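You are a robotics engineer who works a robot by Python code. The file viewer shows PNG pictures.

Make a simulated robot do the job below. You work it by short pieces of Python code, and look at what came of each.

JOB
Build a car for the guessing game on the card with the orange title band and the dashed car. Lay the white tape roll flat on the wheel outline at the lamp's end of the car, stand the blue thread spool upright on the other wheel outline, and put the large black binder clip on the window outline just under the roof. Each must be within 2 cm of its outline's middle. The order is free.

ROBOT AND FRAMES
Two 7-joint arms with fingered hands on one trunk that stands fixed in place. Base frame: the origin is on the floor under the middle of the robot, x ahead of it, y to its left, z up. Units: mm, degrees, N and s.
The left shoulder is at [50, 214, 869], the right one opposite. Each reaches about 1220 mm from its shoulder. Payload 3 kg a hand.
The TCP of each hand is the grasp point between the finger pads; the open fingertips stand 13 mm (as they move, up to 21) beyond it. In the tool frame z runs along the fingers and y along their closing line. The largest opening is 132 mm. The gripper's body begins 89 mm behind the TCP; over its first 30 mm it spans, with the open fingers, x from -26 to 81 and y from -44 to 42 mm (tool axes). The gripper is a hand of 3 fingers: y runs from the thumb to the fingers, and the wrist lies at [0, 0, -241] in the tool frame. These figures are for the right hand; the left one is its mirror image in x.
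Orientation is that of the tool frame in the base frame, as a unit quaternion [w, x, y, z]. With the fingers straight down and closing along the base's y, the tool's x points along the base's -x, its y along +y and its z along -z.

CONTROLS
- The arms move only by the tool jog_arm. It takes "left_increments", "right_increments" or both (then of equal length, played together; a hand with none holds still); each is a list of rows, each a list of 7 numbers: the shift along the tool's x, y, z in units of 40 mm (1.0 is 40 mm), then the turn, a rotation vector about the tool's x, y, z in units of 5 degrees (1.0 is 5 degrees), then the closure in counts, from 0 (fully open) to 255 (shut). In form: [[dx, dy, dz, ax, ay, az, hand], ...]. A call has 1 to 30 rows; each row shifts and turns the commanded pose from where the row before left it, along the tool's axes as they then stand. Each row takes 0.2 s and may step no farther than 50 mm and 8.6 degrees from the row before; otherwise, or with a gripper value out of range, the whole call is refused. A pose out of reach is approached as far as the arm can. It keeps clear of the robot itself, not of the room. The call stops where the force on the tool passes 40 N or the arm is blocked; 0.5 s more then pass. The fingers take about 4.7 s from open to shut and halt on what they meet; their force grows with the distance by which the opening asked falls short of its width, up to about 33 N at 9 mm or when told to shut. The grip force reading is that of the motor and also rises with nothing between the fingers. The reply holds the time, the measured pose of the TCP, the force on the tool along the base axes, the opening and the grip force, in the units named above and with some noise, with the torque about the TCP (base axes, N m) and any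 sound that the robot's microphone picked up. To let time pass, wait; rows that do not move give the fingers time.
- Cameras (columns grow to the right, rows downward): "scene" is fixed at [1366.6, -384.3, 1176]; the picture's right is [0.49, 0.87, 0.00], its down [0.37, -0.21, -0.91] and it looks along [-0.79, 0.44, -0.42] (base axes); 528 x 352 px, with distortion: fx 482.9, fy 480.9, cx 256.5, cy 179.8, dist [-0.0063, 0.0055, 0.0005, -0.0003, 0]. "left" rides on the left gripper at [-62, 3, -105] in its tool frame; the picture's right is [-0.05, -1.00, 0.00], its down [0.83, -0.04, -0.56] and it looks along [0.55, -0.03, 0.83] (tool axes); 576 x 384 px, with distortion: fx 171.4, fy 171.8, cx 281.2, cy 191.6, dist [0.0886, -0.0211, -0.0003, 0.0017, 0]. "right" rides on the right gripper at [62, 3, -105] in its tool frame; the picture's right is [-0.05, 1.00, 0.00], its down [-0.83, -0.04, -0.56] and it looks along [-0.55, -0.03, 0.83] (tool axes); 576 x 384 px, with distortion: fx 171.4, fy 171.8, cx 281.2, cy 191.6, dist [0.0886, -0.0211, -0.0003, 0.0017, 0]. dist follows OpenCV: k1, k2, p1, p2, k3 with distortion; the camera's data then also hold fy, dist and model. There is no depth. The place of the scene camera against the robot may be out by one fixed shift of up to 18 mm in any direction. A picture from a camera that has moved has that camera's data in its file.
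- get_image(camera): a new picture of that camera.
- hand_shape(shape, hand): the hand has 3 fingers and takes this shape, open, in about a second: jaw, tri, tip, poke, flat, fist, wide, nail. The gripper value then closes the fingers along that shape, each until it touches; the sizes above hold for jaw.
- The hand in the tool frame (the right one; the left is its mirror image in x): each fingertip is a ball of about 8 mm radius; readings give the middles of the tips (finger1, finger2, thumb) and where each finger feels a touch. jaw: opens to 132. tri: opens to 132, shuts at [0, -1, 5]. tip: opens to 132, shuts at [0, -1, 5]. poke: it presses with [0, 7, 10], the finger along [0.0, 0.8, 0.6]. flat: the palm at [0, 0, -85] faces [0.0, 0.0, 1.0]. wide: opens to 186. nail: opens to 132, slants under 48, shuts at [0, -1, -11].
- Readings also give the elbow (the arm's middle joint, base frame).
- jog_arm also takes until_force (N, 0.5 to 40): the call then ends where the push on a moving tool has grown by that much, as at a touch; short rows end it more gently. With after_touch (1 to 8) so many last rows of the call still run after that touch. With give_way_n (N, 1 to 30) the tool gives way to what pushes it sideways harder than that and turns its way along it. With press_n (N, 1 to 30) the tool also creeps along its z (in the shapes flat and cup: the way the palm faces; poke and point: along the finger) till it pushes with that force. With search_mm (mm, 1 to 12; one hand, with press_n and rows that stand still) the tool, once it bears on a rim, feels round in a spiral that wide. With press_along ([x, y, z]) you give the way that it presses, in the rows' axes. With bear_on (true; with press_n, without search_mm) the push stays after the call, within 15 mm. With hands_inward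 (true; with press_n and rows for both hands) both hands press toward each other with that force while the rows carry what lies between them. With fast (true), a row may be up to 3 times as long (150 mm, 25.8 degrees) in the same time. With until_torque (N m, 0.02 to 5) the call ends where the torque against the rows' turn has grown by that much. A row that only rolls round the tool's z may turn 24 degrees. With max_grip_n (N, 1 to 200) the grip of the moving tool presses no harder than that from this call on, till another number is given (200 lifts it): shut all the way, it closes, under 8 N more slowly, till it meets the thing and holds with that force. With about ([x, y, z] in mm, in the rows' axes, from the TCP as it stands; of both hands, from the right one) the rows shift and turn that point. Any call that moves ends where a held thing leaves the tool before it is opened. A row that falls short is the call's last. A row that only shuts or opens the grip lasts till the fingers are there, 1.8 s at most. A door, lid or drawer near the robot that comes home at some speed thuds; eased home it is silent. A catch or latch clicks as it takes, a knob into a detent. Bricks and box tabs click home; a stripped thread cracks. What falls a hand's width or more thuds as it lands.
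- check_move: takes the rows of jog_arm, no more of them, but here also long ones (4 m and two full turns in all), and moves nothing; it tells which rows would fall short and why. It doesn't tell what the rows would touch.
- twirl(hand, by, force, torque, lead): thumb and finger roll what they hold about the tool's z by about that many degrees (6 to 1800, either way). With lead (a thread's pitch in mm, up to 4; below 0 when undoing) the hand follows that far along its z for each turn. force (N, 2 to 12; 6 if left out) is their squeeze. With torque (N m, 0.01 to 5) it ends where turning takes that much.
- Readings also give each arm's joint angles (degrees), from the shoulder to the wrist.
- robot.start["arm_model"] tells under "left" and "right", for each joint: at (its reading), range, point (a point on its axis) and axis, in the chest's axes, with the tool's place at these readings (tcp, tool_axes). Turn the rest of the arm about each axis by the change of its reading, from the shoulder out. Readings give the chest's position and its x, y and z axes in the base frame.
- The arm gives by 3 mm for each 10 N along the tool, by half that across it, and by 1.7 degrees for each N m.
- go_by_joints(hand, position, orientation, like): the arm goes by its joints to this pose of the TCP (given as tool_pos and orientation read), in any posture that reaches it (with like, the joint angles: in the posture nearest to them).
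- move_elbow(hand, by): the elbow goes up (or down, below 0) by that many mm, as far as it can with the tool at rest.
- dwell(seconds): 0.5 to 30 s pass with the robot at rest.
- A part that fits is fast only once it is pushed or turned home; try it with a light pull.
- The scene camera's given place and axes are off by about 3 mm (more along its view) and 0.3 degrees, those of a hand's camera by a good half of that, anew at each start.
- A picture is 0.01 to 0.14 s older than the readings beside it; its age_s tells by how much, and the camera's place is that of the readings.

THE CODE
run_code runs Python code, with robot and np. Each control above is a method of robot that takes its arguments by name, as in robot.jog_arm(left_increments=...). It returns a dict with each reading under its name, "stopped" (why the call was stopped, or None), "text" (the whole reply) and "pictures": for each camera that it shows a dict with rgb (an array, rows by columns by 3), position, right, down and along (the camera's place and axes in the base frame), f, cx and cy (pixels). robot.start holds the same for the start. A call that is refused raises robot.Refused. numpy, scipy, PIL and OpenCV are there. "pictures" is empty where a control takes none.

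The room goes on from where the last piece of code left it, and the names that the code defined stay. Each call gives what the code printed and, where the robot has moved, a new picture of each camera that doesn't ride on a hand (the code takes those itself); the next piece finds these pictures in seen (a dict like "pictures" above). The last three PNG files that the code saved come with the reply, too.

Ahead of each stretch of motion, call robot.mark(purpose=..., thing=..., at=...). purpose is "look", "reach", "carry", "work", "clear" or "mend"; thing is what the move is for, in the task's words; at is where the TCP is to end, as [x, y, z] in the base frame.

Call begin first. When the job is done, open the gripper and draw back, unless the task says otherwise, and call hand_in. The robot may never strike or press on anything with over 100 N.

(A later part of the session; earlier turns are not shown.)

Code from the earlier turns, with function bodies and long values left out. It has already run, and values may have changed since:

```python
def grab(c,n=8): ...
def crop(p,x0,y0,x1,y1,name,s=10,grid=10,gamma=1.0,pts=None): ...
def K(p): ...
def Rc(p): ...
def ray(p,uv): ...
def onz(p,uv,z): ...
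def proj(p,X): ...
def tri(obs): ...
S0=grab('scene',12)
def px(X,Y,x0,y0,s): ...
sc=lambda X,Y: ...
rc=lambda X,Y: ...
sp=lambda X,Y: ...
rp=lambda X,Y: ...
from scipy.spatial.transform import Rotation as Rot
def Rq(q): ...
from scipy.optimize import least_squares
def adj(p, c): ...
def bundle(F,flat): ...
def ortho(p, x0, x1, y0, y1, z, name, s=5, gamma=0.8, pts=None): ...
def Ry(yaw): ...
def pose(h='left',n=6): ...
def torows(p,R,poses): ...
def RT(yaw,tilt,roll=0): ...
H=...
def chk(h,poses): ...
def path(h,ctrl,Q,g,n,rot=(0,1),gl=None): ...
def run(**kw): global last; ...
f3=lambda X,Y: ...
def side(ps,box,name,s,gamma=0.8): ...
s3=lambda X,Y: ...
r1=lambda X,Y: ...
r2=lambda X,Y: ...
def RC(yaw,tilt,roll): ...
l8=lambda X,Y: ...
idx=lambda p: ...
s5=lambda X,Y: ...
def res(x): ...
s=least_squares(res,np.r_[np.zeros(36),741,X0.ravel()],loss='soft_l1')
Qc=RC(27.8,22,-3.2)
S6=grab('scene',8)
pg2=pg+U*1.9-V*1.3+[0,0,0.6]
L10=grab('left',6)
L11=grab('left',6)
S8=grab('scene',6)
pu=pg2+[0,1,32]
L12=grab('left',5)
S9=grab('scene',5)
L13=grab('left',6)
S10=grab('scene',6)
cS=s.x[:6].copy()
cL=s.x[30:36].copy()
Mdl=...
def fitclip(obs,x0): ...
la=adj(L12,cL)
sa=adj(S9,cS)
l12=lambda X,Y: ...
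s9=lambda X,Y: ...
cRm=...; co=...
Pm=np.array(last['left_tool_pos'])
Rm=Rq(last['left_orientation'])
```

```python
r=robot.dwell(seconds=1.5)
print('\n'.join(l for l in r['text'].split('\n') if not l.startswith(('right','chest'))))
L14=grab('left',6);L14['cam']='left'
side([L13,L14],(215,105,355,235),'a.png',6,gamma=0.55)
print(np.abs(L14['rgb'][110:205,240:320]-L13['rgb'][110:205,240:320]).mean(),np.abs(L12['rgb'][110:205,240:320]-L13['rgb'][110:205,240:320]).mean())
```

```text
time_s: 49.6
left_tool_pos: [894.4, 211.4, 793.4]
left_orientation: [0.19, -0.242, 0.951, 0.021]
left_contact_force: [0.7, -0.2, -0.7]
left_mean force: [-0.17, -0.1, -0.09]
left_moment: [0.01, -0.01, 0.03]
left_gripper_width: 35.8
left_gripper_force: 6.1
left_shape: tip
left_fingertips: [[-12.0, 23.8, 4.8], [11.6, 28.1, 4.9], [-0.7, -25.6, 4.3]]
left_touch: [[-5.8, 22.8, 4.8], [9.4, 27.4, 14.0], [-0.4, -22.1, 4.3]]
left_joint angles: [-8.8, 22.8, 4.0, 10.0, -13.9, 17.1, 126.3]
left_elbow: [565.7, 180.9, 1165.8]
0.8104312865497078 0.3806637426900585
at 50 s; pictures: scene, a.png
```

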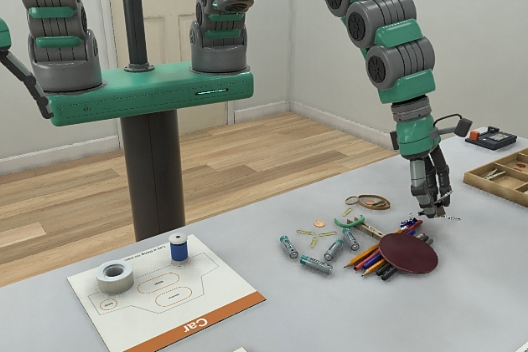

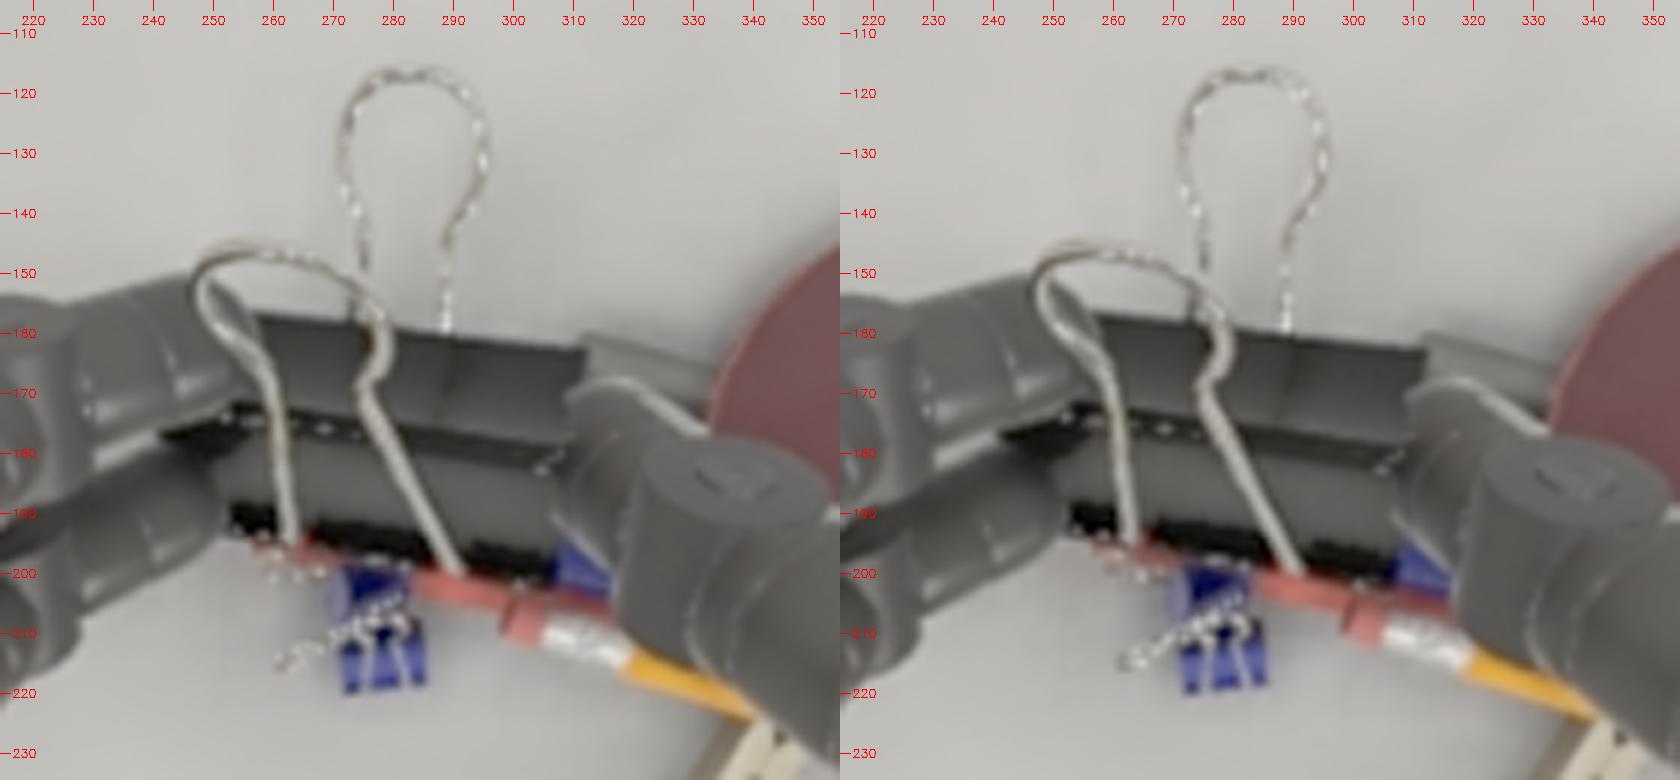

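```python
cT={k:Rm.T@(co+cRm@np.array(v)-Pm) for k,v in Mdl.items()}
cmid=Rm.T@(co+cRm@np.array([22,0,9])-Pm);cRt=Rm.T@cRm
for yw,tl,rl in [(-60,18,13),(-55,18,13),(-65,17,14)]:
    Qw=RC(yw,tl,rl)
    print(yw,tl,rl,'clip ZXY',Rot.from_matrix(Qw@cRt).as_euler('ZXY',degrees=True))
    low=min((Qw@cT[k])[2]-Mdl[k][2] for k in ['M1','M2','A2','B2','Hl'])
    tg=np.array([849.3,-231.3,0])-Qw@cmid;tg[2]=742-low+3.5
    p0=H['left']['p']
    pp=path('left',[p0+[4,-12,16],[935,40,812],tg+[15,60,48],tg+[0,0,34],tg],Qw,255,28,rot=(0.02,0.9))
    print(tg,chk('left',pp+[(tg-[0,0,6],Qw,255),(tg+[0,0,60],Qw,255)]))
    for q in [(0,-42,4),(0,-52,-12),(0,-66,-38),(0,-44,-89),(28,-44,-89),(12,42,5)]:
        w=tg-[0,0,3.5]+Qw@np.array(q);print('  ',q,w,np.hypot(w[0]-772,w[1]+191).round(),np.hypot(w[0]-784,w[1]+294).round())
print(np.array([q[0] for q in pp]).round())
```

```text
-60 18 13 clip ZXY [-61.38  -2.55  -2.34]
[ 843.08 -230.58  765.9 ] every row is in reach
   (0, -42, 4) [ 809.   -251.68  749.24] 71.0 49.0
   (0, -52, -12) [ 795.12 -253.98  761.82] 67.0 42.0
   (0, -66, -38) [ 774.47 -256.63  782.77] 66.0 39.0
   (0, -44, -89) [ 775.71 -237.72  834.98] 47.0 57.0
   (28, -44, -89) [ 764.08 -213.68  826.54] 24.0 83.0
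   (12, 42, 5) [ 875.23 -200.62  763.6 ] 104.0 131.0
-55 18 13 clip ZXY [-56.38  -2.55  -2.34]
[ 843.04 -231.12  765.9 ] every row is in reach
   (0, -42, 4) [ 810.93 -255.12  749.24] 75.0 47.0
   (0, -52, -12) [ 797.31 -258.62  761.82] 72.0 38.0
   (0, -66, -38) [ 776.97 -263.05  782.77] 72.0 32.0
   (0, -44, -89) [ 776.55 -244.11  834.98] 53.0 50.0
   (28, -44, -89) [ 762.87 -221.18  826.54] 32.0 76.0
   (12, 42, 5) [ 872.46 -198.47  763.6 ] 101.0 130.0
-65 17 14 clip ZXY [-66.11  -1.57  -1.34]
[ 843.08 -230.28  765.07] every row is in reach
   (0, -42, 4) [ 807.48 -248.17  747.69] 67.0 51.0
   (0, -52, -12) [ 793.35 -249.59  760.12] 62.0 45.0
   (0, -66, -38) [ 772.38 -250.99  780.86] 60.0 45.0
   (0, -44, -89) [ 774.73 -233.44  833.5 ] 43.0 61.0
   (28, -44, -89) [ 765.21 -208.33  825.56] 19.0 88.0
   (12, 42, 5) [ 877.6  -203.13  763.68] 106.0 130.0
[[ 895.  211.  795.]
 [ 896.  208.  797.]
 [ 897.  201.  799.]
 [ 899.  191.  801.]
 [ 900.  179.  802.]
 [ 901.  164.  804.]
 [ 902.  147.  805.]
 [ 903.  127.  806.]
 [ 903.  106.  807.]
 [ 902.   83.  808.]
 [ 900.   59.  808.]
 [ 898.   34.  809.]
 [ 895.    8.  809.]
 [ 891.  -17.  809.]
 [ 887.  -43.  808.]
 [ 883.  -68.  807.]
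 [ 878.  -93.  806.]
 [ 873. -116.  805.]
 [ 868. -139.  803.]
 [ 862. -159.  800.]
 [ 858. -178.  797.]
 [ 853. -194.  794.]
 [ 849. -208.  789.]
 [ 846. -219.  784.]
 [ 844. -226.  777.]
 [ 843. -229.  771.]
 [ 843. -230.  767.]
 [ 843. -230.  765.]]
at 50 s; pictures: scene
```

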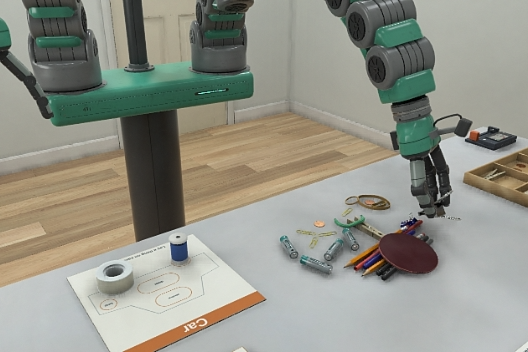

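```python
Qw=RC(-68,19.5,10)
print('clip ZXY',Rot.from_matrix(Qw@cRt).as_euler('ZXY',degrees=True))
low=min((Qw@cT[k])[2]-Mdl[k][2] for k in ['M1','M2','A2','B2','Hl'])
tg=np.array([849.6,-231.3,0])-Qw@cmid;tg[2]=742-low+3.5
pp=path('left',[p0+[4,-12,16],[940,40,812],tg+[25,60,48],tg+[2,0,34],tg],Qw,255,28,rot=(0.02,0.9))
a=chk('left',pp+[(tg-[0,0,6],Qw,255),(tg+[0,0,50],Qw,255)]);print(tg,a,tg-[0,0,3.5]+Qw@np.array([0,-39,4]))
if 'short' not in a:
    robot.mark(purpose='carry',thing='large black binder clip',at=(tg-[0,0,3.5]).tolist())
    r=run(left=pp)
    L15=grab('left',5);L15['cam']='left'
    side([L14,L15],(215,105,355,235),'a.png',6,gamma=0.55)
    crop(L15,0,0,576,384,'b.png',s=3,grid=50)
    S11=grab('scene',5);S11['cam']='scene';crop(S11,85,210,235,335,'c.png',s=8)
```

```text
clip ZXY [-69.79  -5.51  -3.89]
[ 843.92 -229.28  767.91] every row is in reach [ 809.41 -244.66  753.92]
stopped: None
left aim [ 843.92 -229.28  767.91] rot err [-0.03  0.15  0.02]
time_s: 55.4
left_tool_pos: [844.8, -229.7, 766.6]
left_orientation: [0.187, 0.561, 0.806, -0.024]
left_contact_force: [0.7, 0.3, -0.6]
left_moment: [0.03, -0.01, 0.04]
left_gripper_width: 35.7
left_gripper_force: 6.4
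left_shape: tip
left_fingertips: [[-11.6, 22.8, 4.9], [11.6, 28.1, 4.9], [-0.7, -25.6, 4.3]]
left_touch: [[-4.6, 23.2, 4.5], [10.5, 27.9, 14.3], [-0.1, -22.9, 3.5]]
left_joint angles: [-17.9, 30.9, -6.5, -2.2, 3.7, 25.0, 50.7]
left_elbow: [552.2, -30.1, 1051.1]
left joints allow a turn about the tool's z of: [220.0, -130.0]
at 55 s; pictures: scene, a.png, b.png, c.png
```

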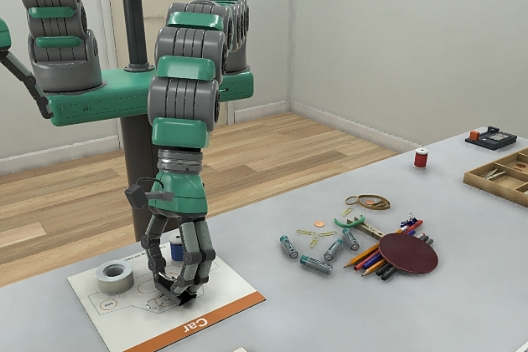

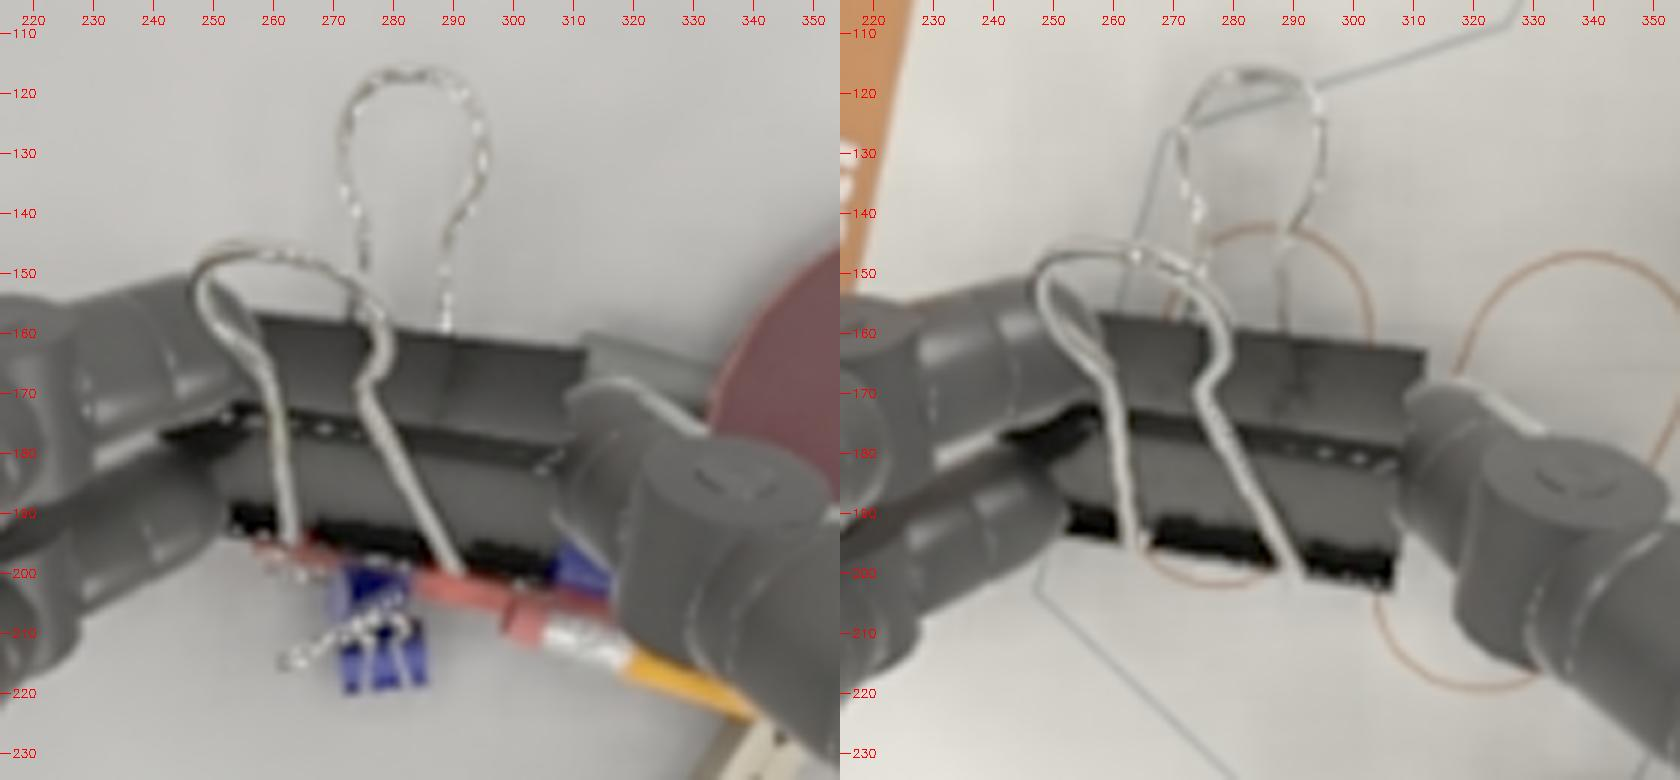

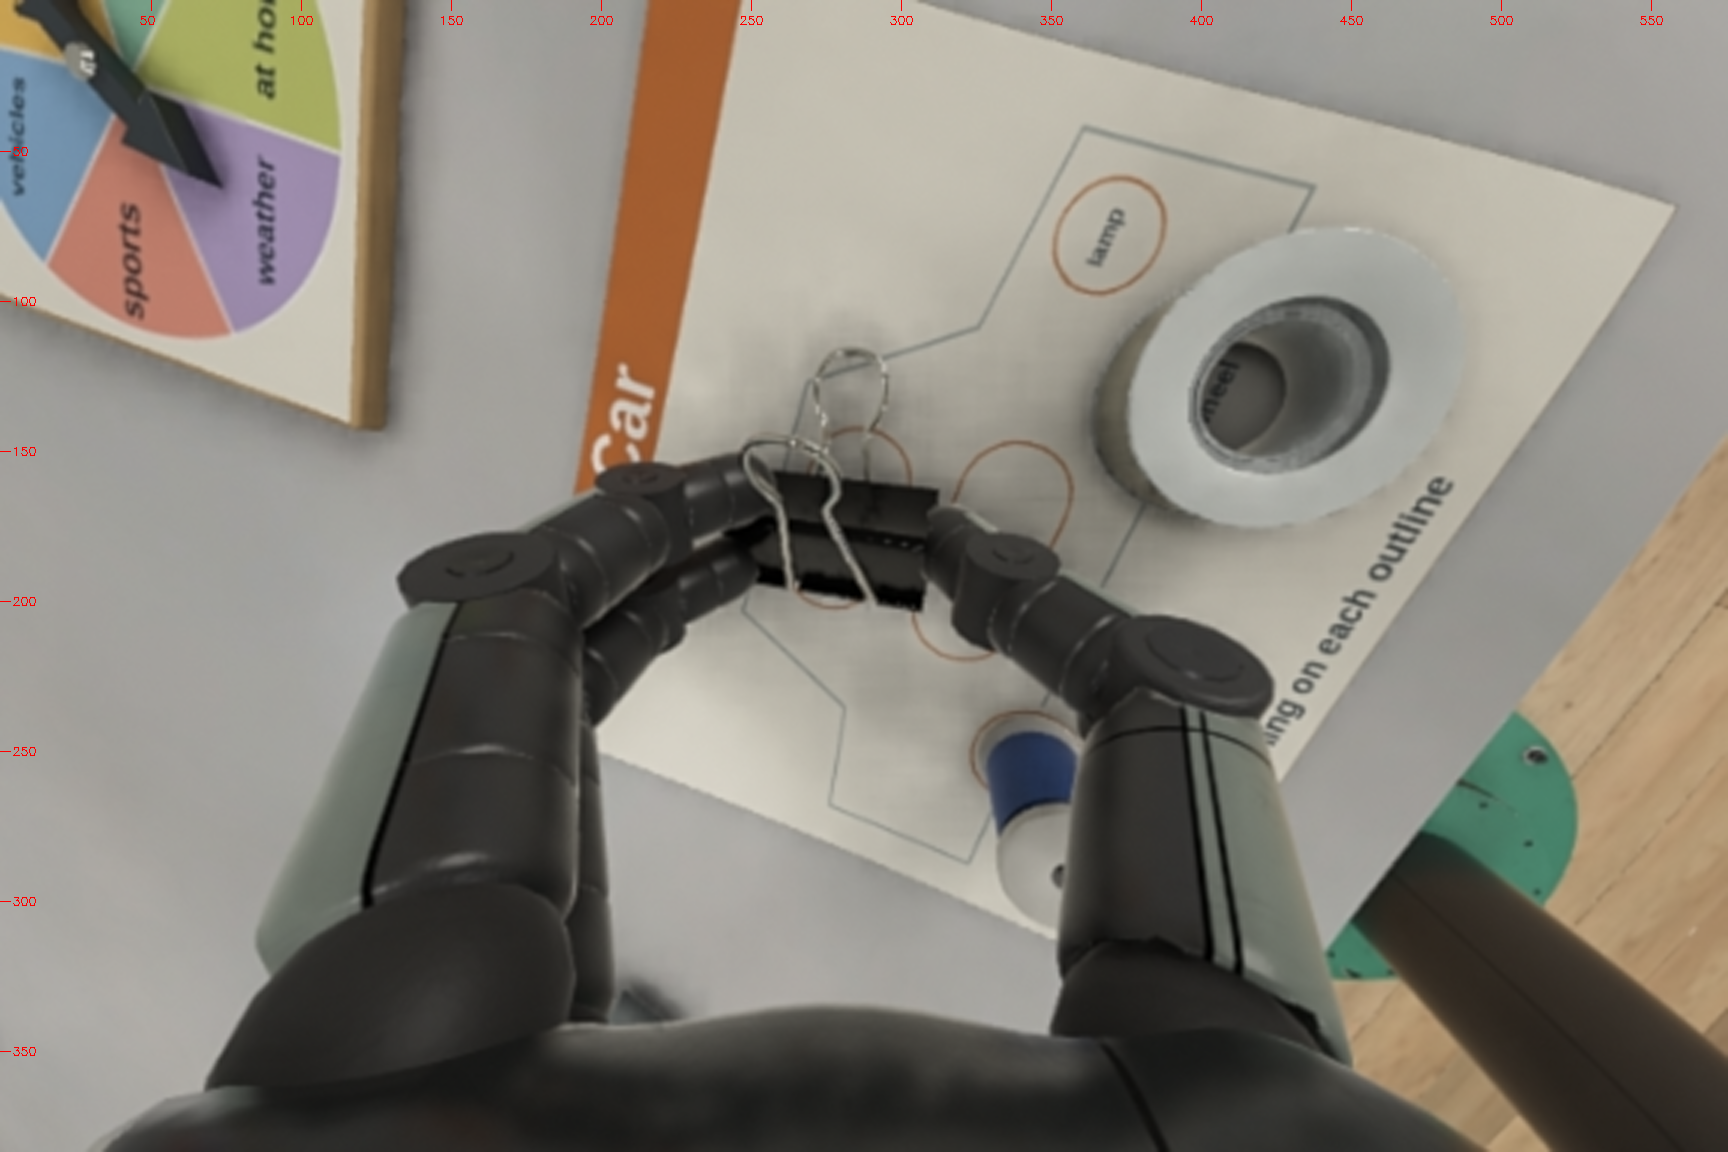

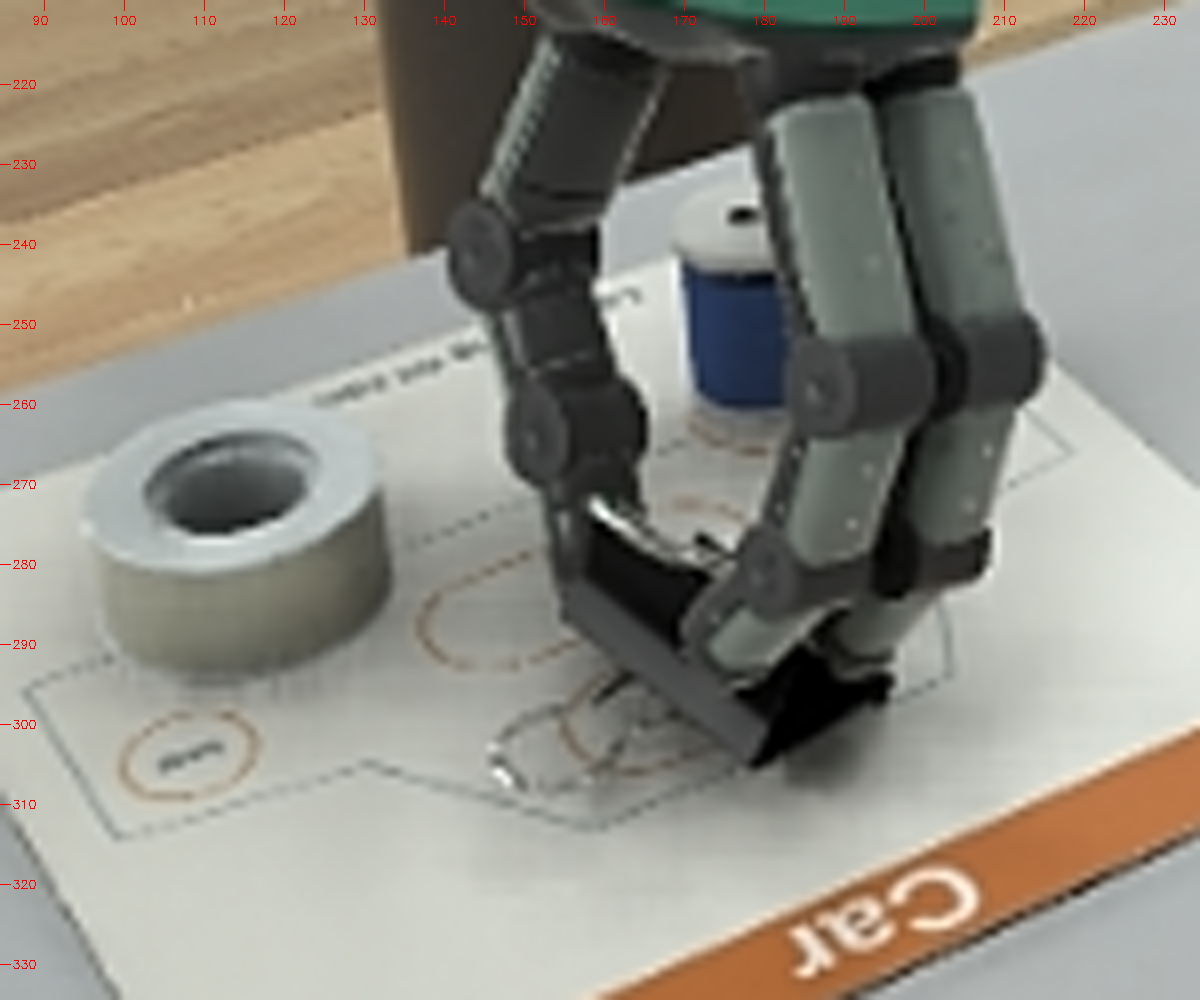

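```python
pp=[(tg+[-1.5*min(1,i/2),1.2*min(1,i/2),-1.3*i],Qw,255) for i in range(1,6)]
r=run(left=pp,until_force=1.5)
p1=H['left']['p']
robot.mark(purpose='clear',thing='large black binder clip',at=p1.tolist())
r=run(left=[(p1,Qw,130)])
L16=grab('left',5);L16['cam']='left'
crop(L16,180,60,500,300,'a.png',s=5,grid=50,gamma=0.7)
S12=grab('scene',5);S12['cam']='scene';crop(S12,85,210,235,335,'c.png',s=8)
```

```text
stopped: stopped in row 3 (left hand): the force on the tool changed by as much as was asked; the commanded pose now lies on the row's line, as far along as the tool got
left aim [ 842.1 -229.   766.4] rot err [ 0.   -0.01  0.05]
time_s: 56.6
left_tool_pos: [842.1, -229.0, 766.4]
left_orientation: [0.188, 0.561, 0.806, -0.023]
left_contact_force: [-0.2, -0.6, 0.1]
left_moment: [0.03, -0.01, -0.03]
left_gripper_width: 35.7
left_gripper_force: 6.3
left_shape: tip
left_fingertips: [[-11.6, 22.8, 4.9], [11.6, 28.1, 4.9], [-0.7, -25.6, 4.3]]
left_touch: [[-5.0, 23.2, 5.3], [10.6, 28.5, 12.8], [1.3, -20.8, 2.6]]
left_joint angles: [-17.3, 30.3, -6.8, -1.3, 4.0, 24.3, 50.7]
left_elbow: [552.9, -24.5, 1058.5]
left joints allow a turn about the tool's z of: [220.0, -130.0]
stopped in row 3 (left hand): the force on the tool changed by as much as was asked; the commanded pose now lies on the row's line, as far along as the tool got
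stopped: None
left aim [ 842.1 -229.   766.4] rot err [ 0.   -0.01  0.05]
time_s: 57.6
left_tool_pos: [842.1, -229.0, 766.3]
left_orientation: [0.188, 0.561, 0.806, -0.023]
left_contact_force: [0.3, 0.0, 0.5]
left_mean force: [0.16, 0.08, 0.02]
left_moment: [-0.02, 0.01, 0.0]
left_gripper_width: 64.2
left_gripper_force: 0.0
left_shape: tip
left_fingertips: [[-11.6, 40.7, 5.6], [12.4, 39.5, 5.2], [0.0, -41.7, 4.2]]
left_joint angles: [-17.3, 30.4, -6.8, -1.4, 4.0, 24.3, 50.7]
left_elbow: [551.9, -24.3, 1057.5]
left joints allow a turn about the tool's z of: [220.0, -130.0]
at 58 s; pictures: scene, a.png, c.png
```

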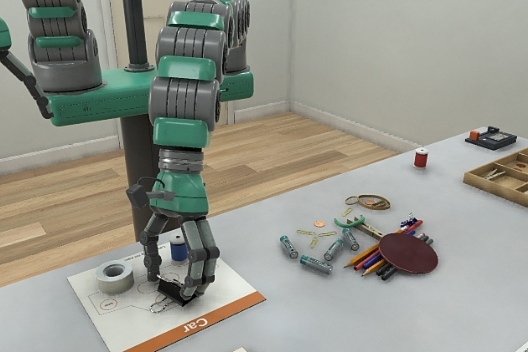

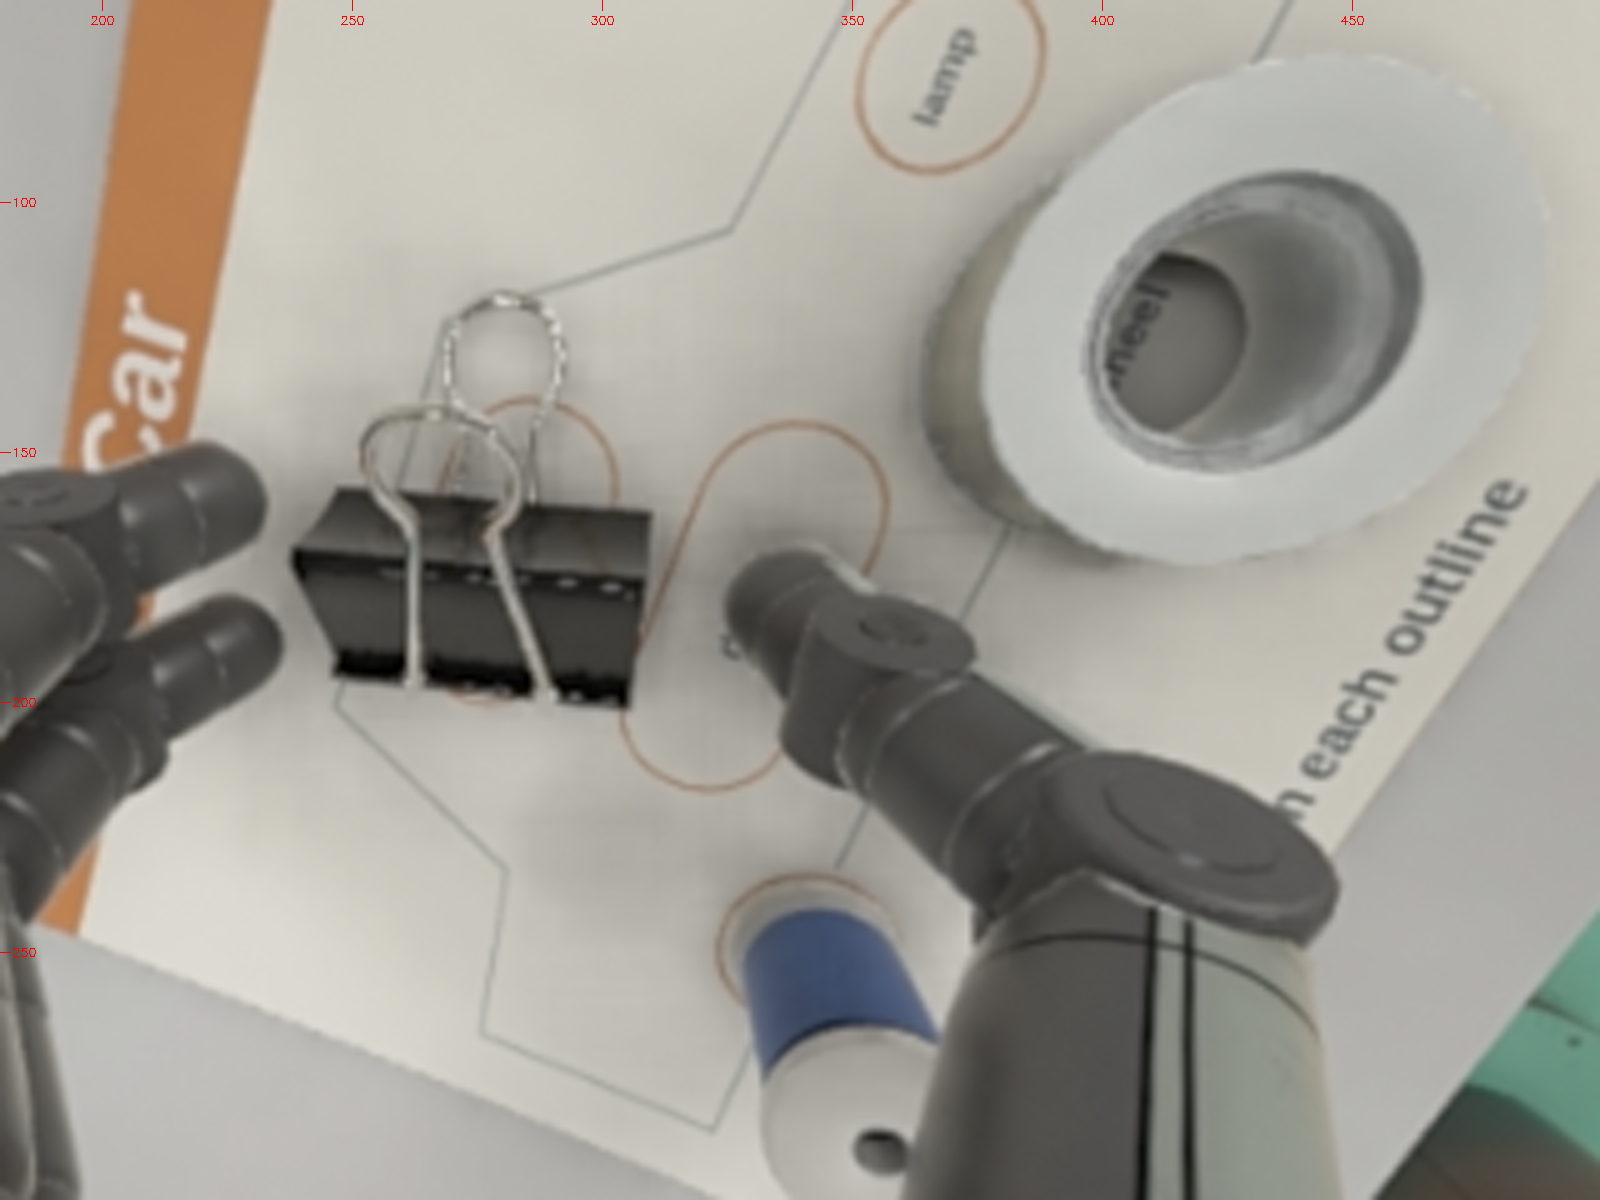

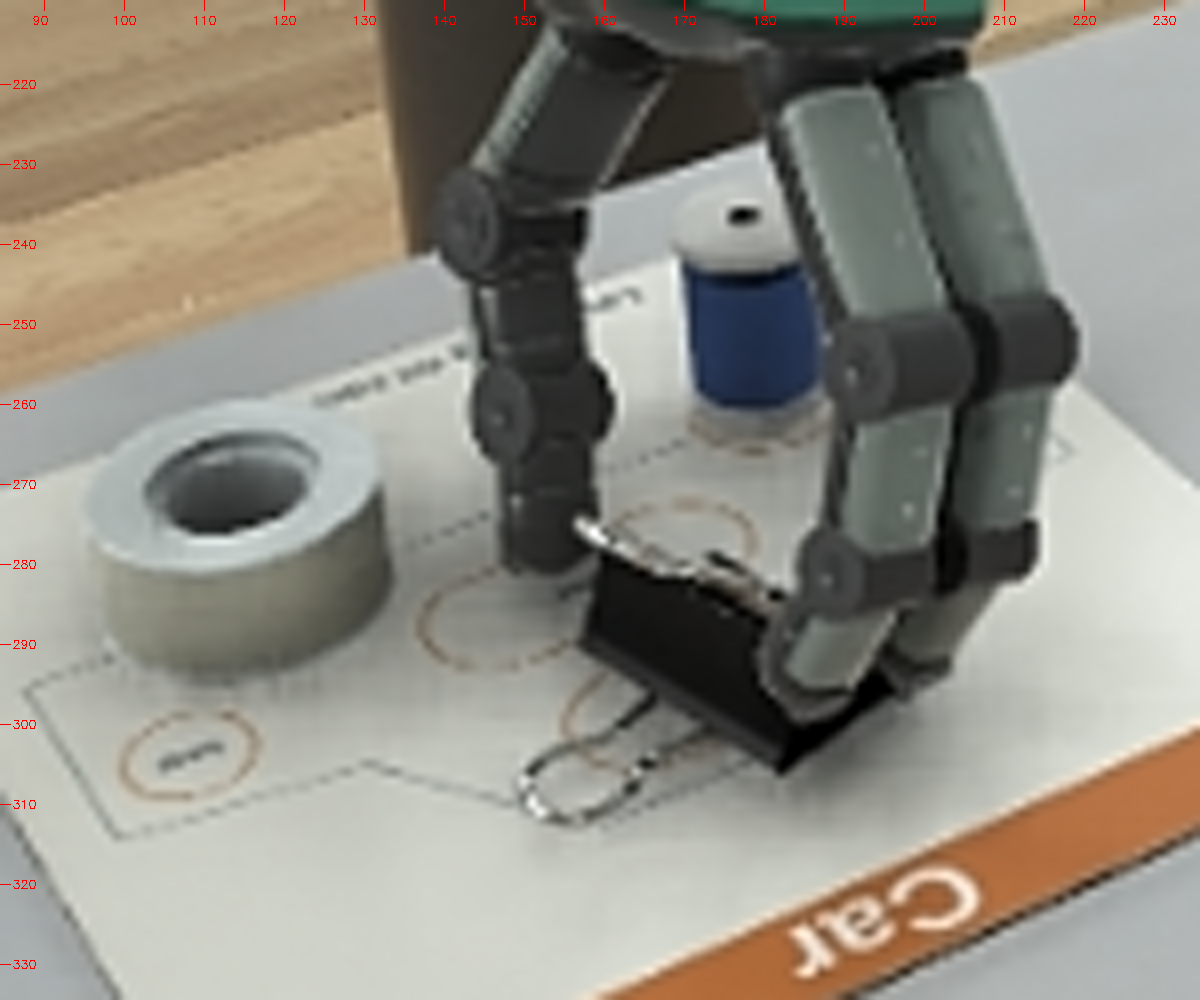

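```python
l16=lambda X,Y:px(X,Y,180,60,5);la=adj(L16,cL)
W={k:onz(la,l16(*uv),742+Mdl[k][2]) for k,uv in [('B2',(337,488)),('A2',(652,513)),('M2',(333,677)),('M1',(631,709)),('Hl',(507,298))]}
wc=(onz(la,l16(535,398),742)+onz(la,l16(480,702),742))/2
body=np.mean([W[k] for k in ['B2','A2','M2','M1']],0);whole=((W['M1']+W['M2'])/2+W['Hl'])/2
print('window',wc,'body off',(body-wc)[:2],'whole off',(whole-wc)[:2])
pe=np.array([650,70,950.])
pp=path('left',[p1+[0,0,110],p1+[-30,40,160],pe],RT(-35,0),0,16,rot=(0.2,1),gl=[130]*4+[0]*12)
a=chk('left',pp);print(a,np.array([q[0] for q in pp[:7]]).round())
if 'short' not in a and max(np.linalg.norm((body-wc)[:2]),np.linalg.norm((whole-wc)[:2]))<14:
    robot.mark(purpose='clear',thing='large black binder clip',at=pe.tolist())
    r=run(left=pp)
    S13=grab('scene',10);S13['cam']='scene'
    crop(S13,55,215,275,352,'a.png',s=7)
    d=np.abs(S13['rgb']-S0['rgb']).max(2)
    q=dict(S13);q['rgb']=np.vstack([S13['rgb'][115:352],np.repeat(d[115:352,:,None]*3,3,2)])
    crop(q,50,0,528,474,'b.png',s=3,grid=0)
    side([S0,S13],(270,185,470,290),'c.png',4)
```

```text
window [ 848.05 -229.9   742.  ] body off [0.22 7.55] whole off [ 5.48 -6.84]
every row is in reach [[ 842. -229.  771.]
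 [ 842. -229.  783.]
 [ 841. -227.  804.]
 [ 837. -221.  831.]
 [ 827. -207.  860.]
 [ 811. -183.  886.]
 [ 791. -152.  905.]]
stopped: None
left aim [650.  70. 950.] rot err [ 0.25  0.04 -0.17]
time_s: 61.1
left_tool_pos: [650.7, 70.7, 951.6]
left_orientation: [-0.001, 0.302, 0.953, 0.002]
left_contact_force: [-0.2, 0.0, 0.1]
left_moment: [0.01, 0.03, -0.01]
left_gripper_width: 130.9
left_gripper_force: 0.1
left_shape: tip
left_fingertips: [[-11.6, 73.6, 4.6], [12.8, 73.9, 4.5], [-0.3, -74.5, 3.8]]
left_joint angles: [-9.4, 12.2, -3.4, 17.2, 5.5, 24.8, 66.8]
left_elbow: [430.7, 115.1, 1349.1]
left joints allow a turn about the tool's z of: [240.0, -110.0]
at 61 s; pictures: scene, a.png, b.png, c.png
```

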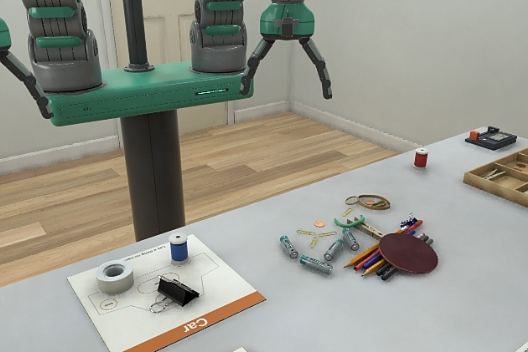

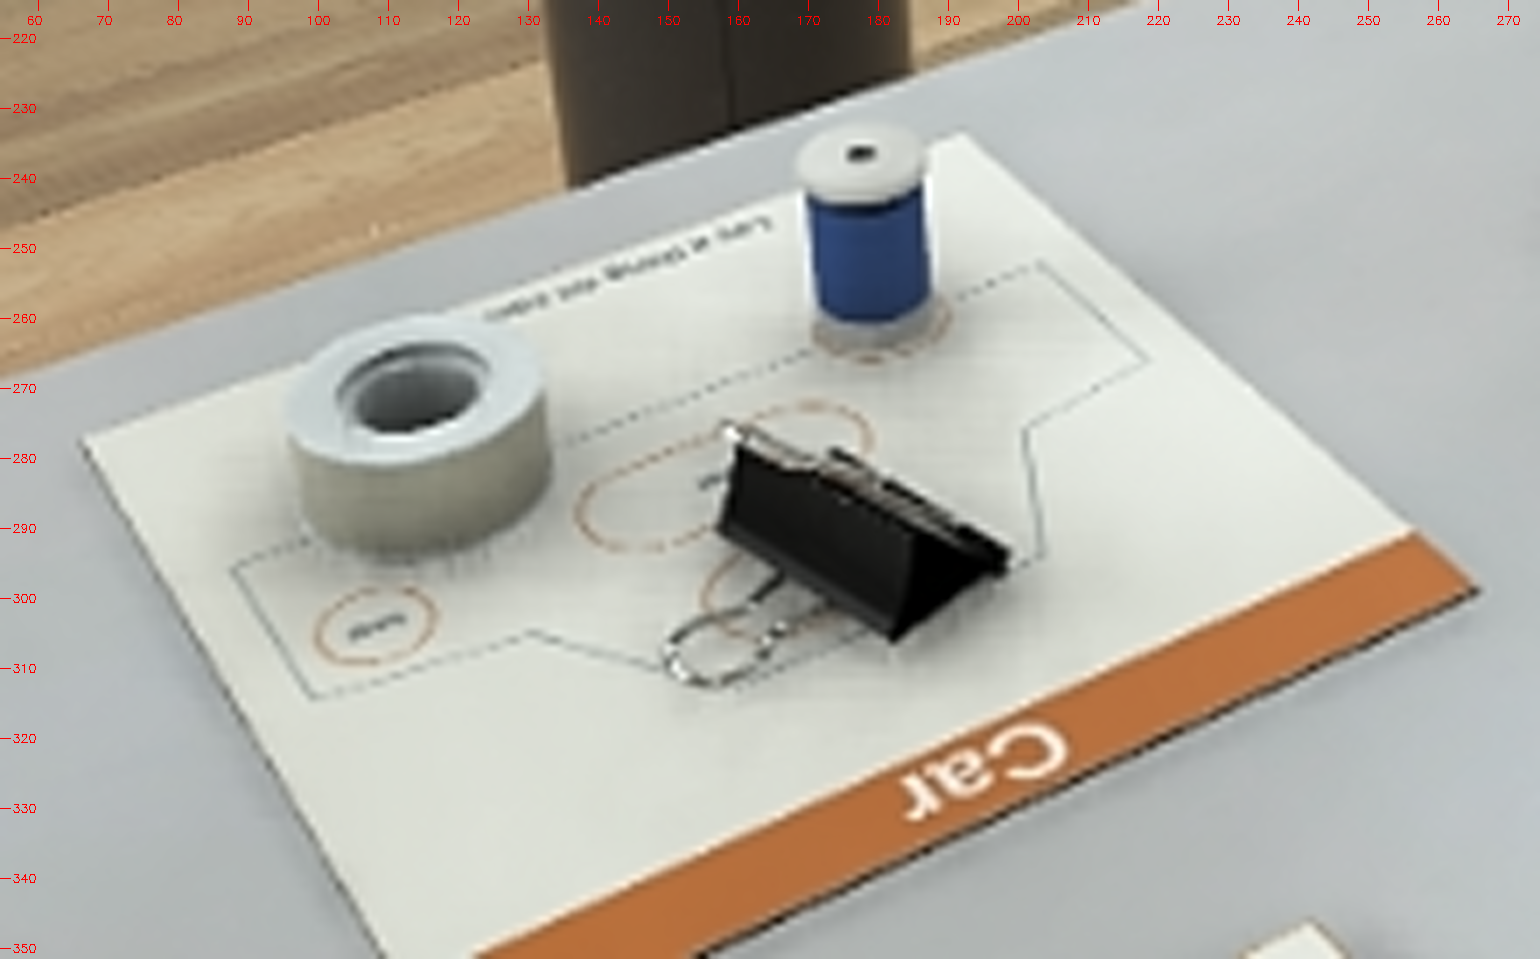

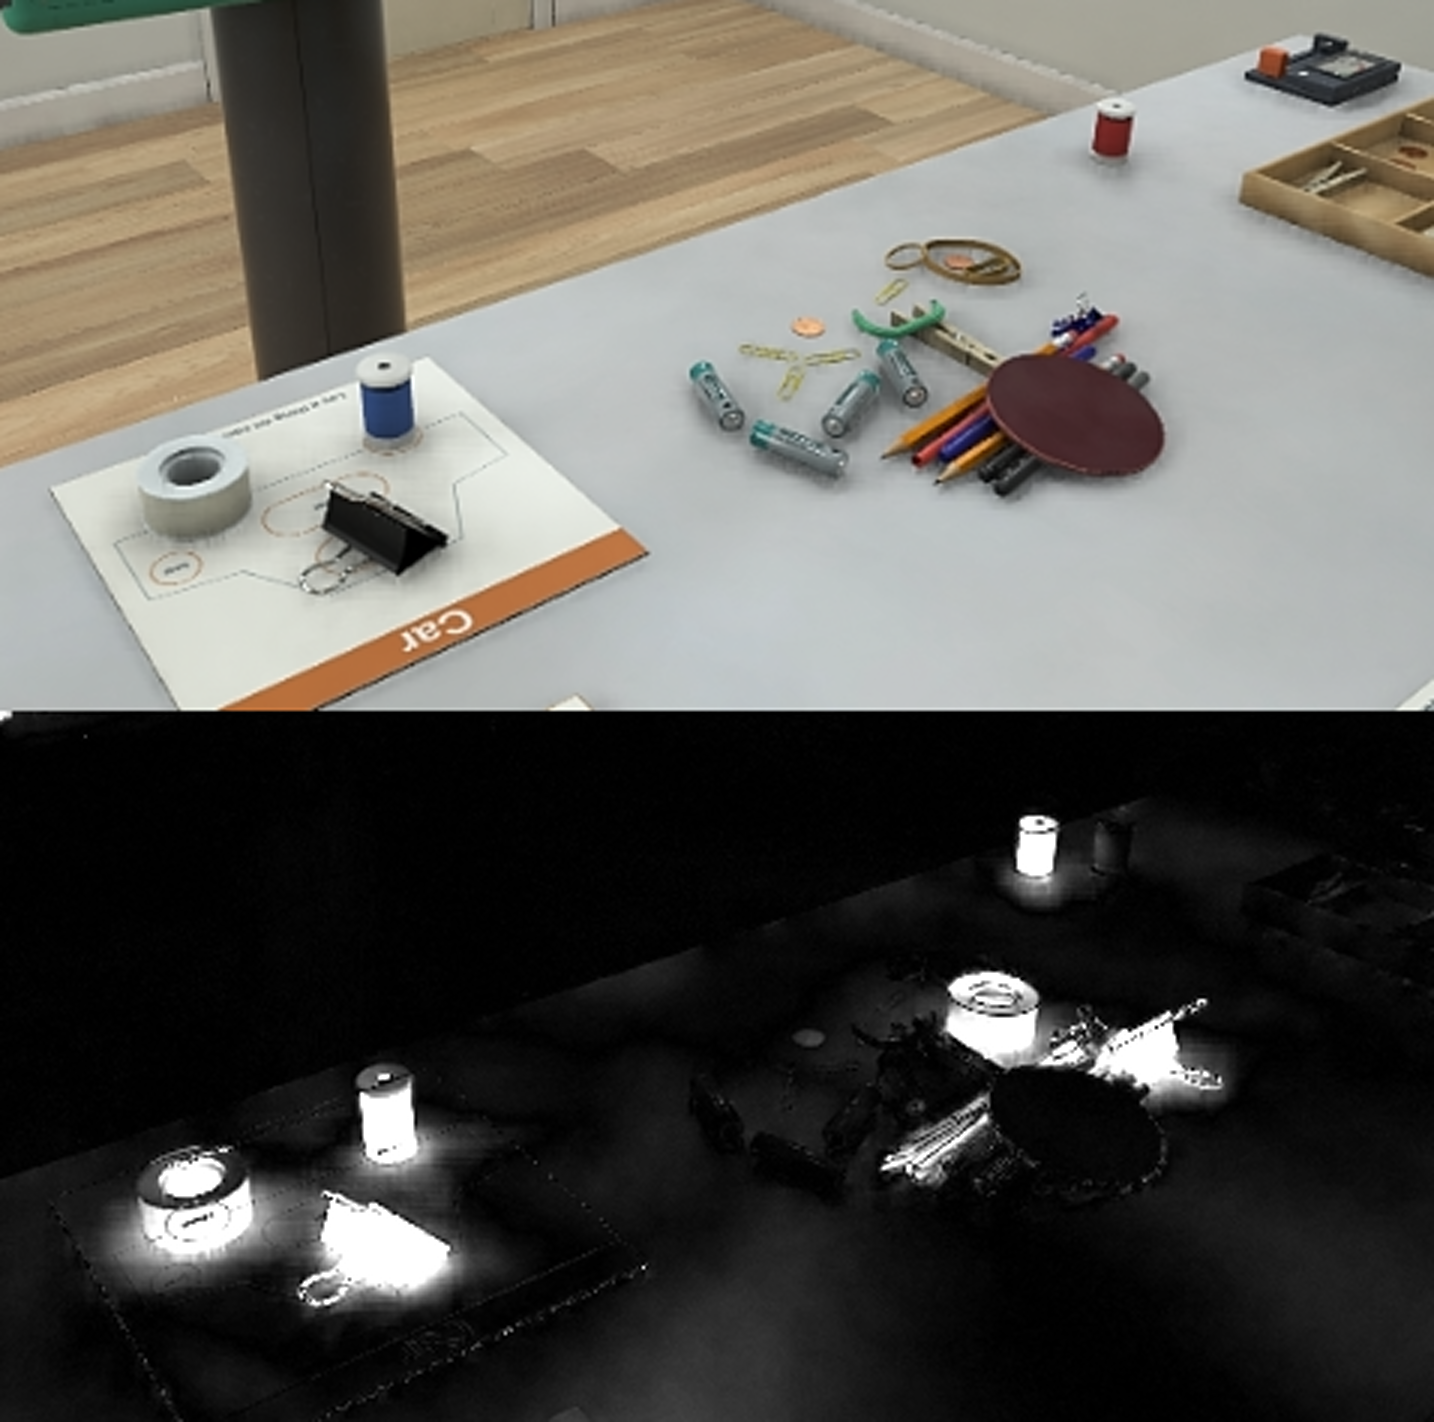

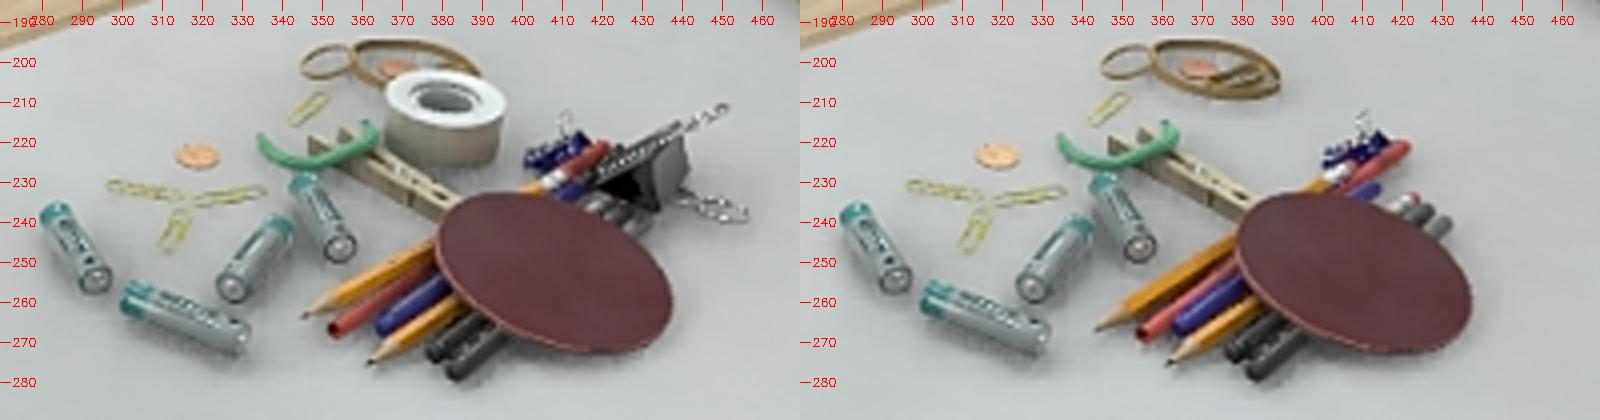

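Request:
hand_in()

```text
Handed in.
```

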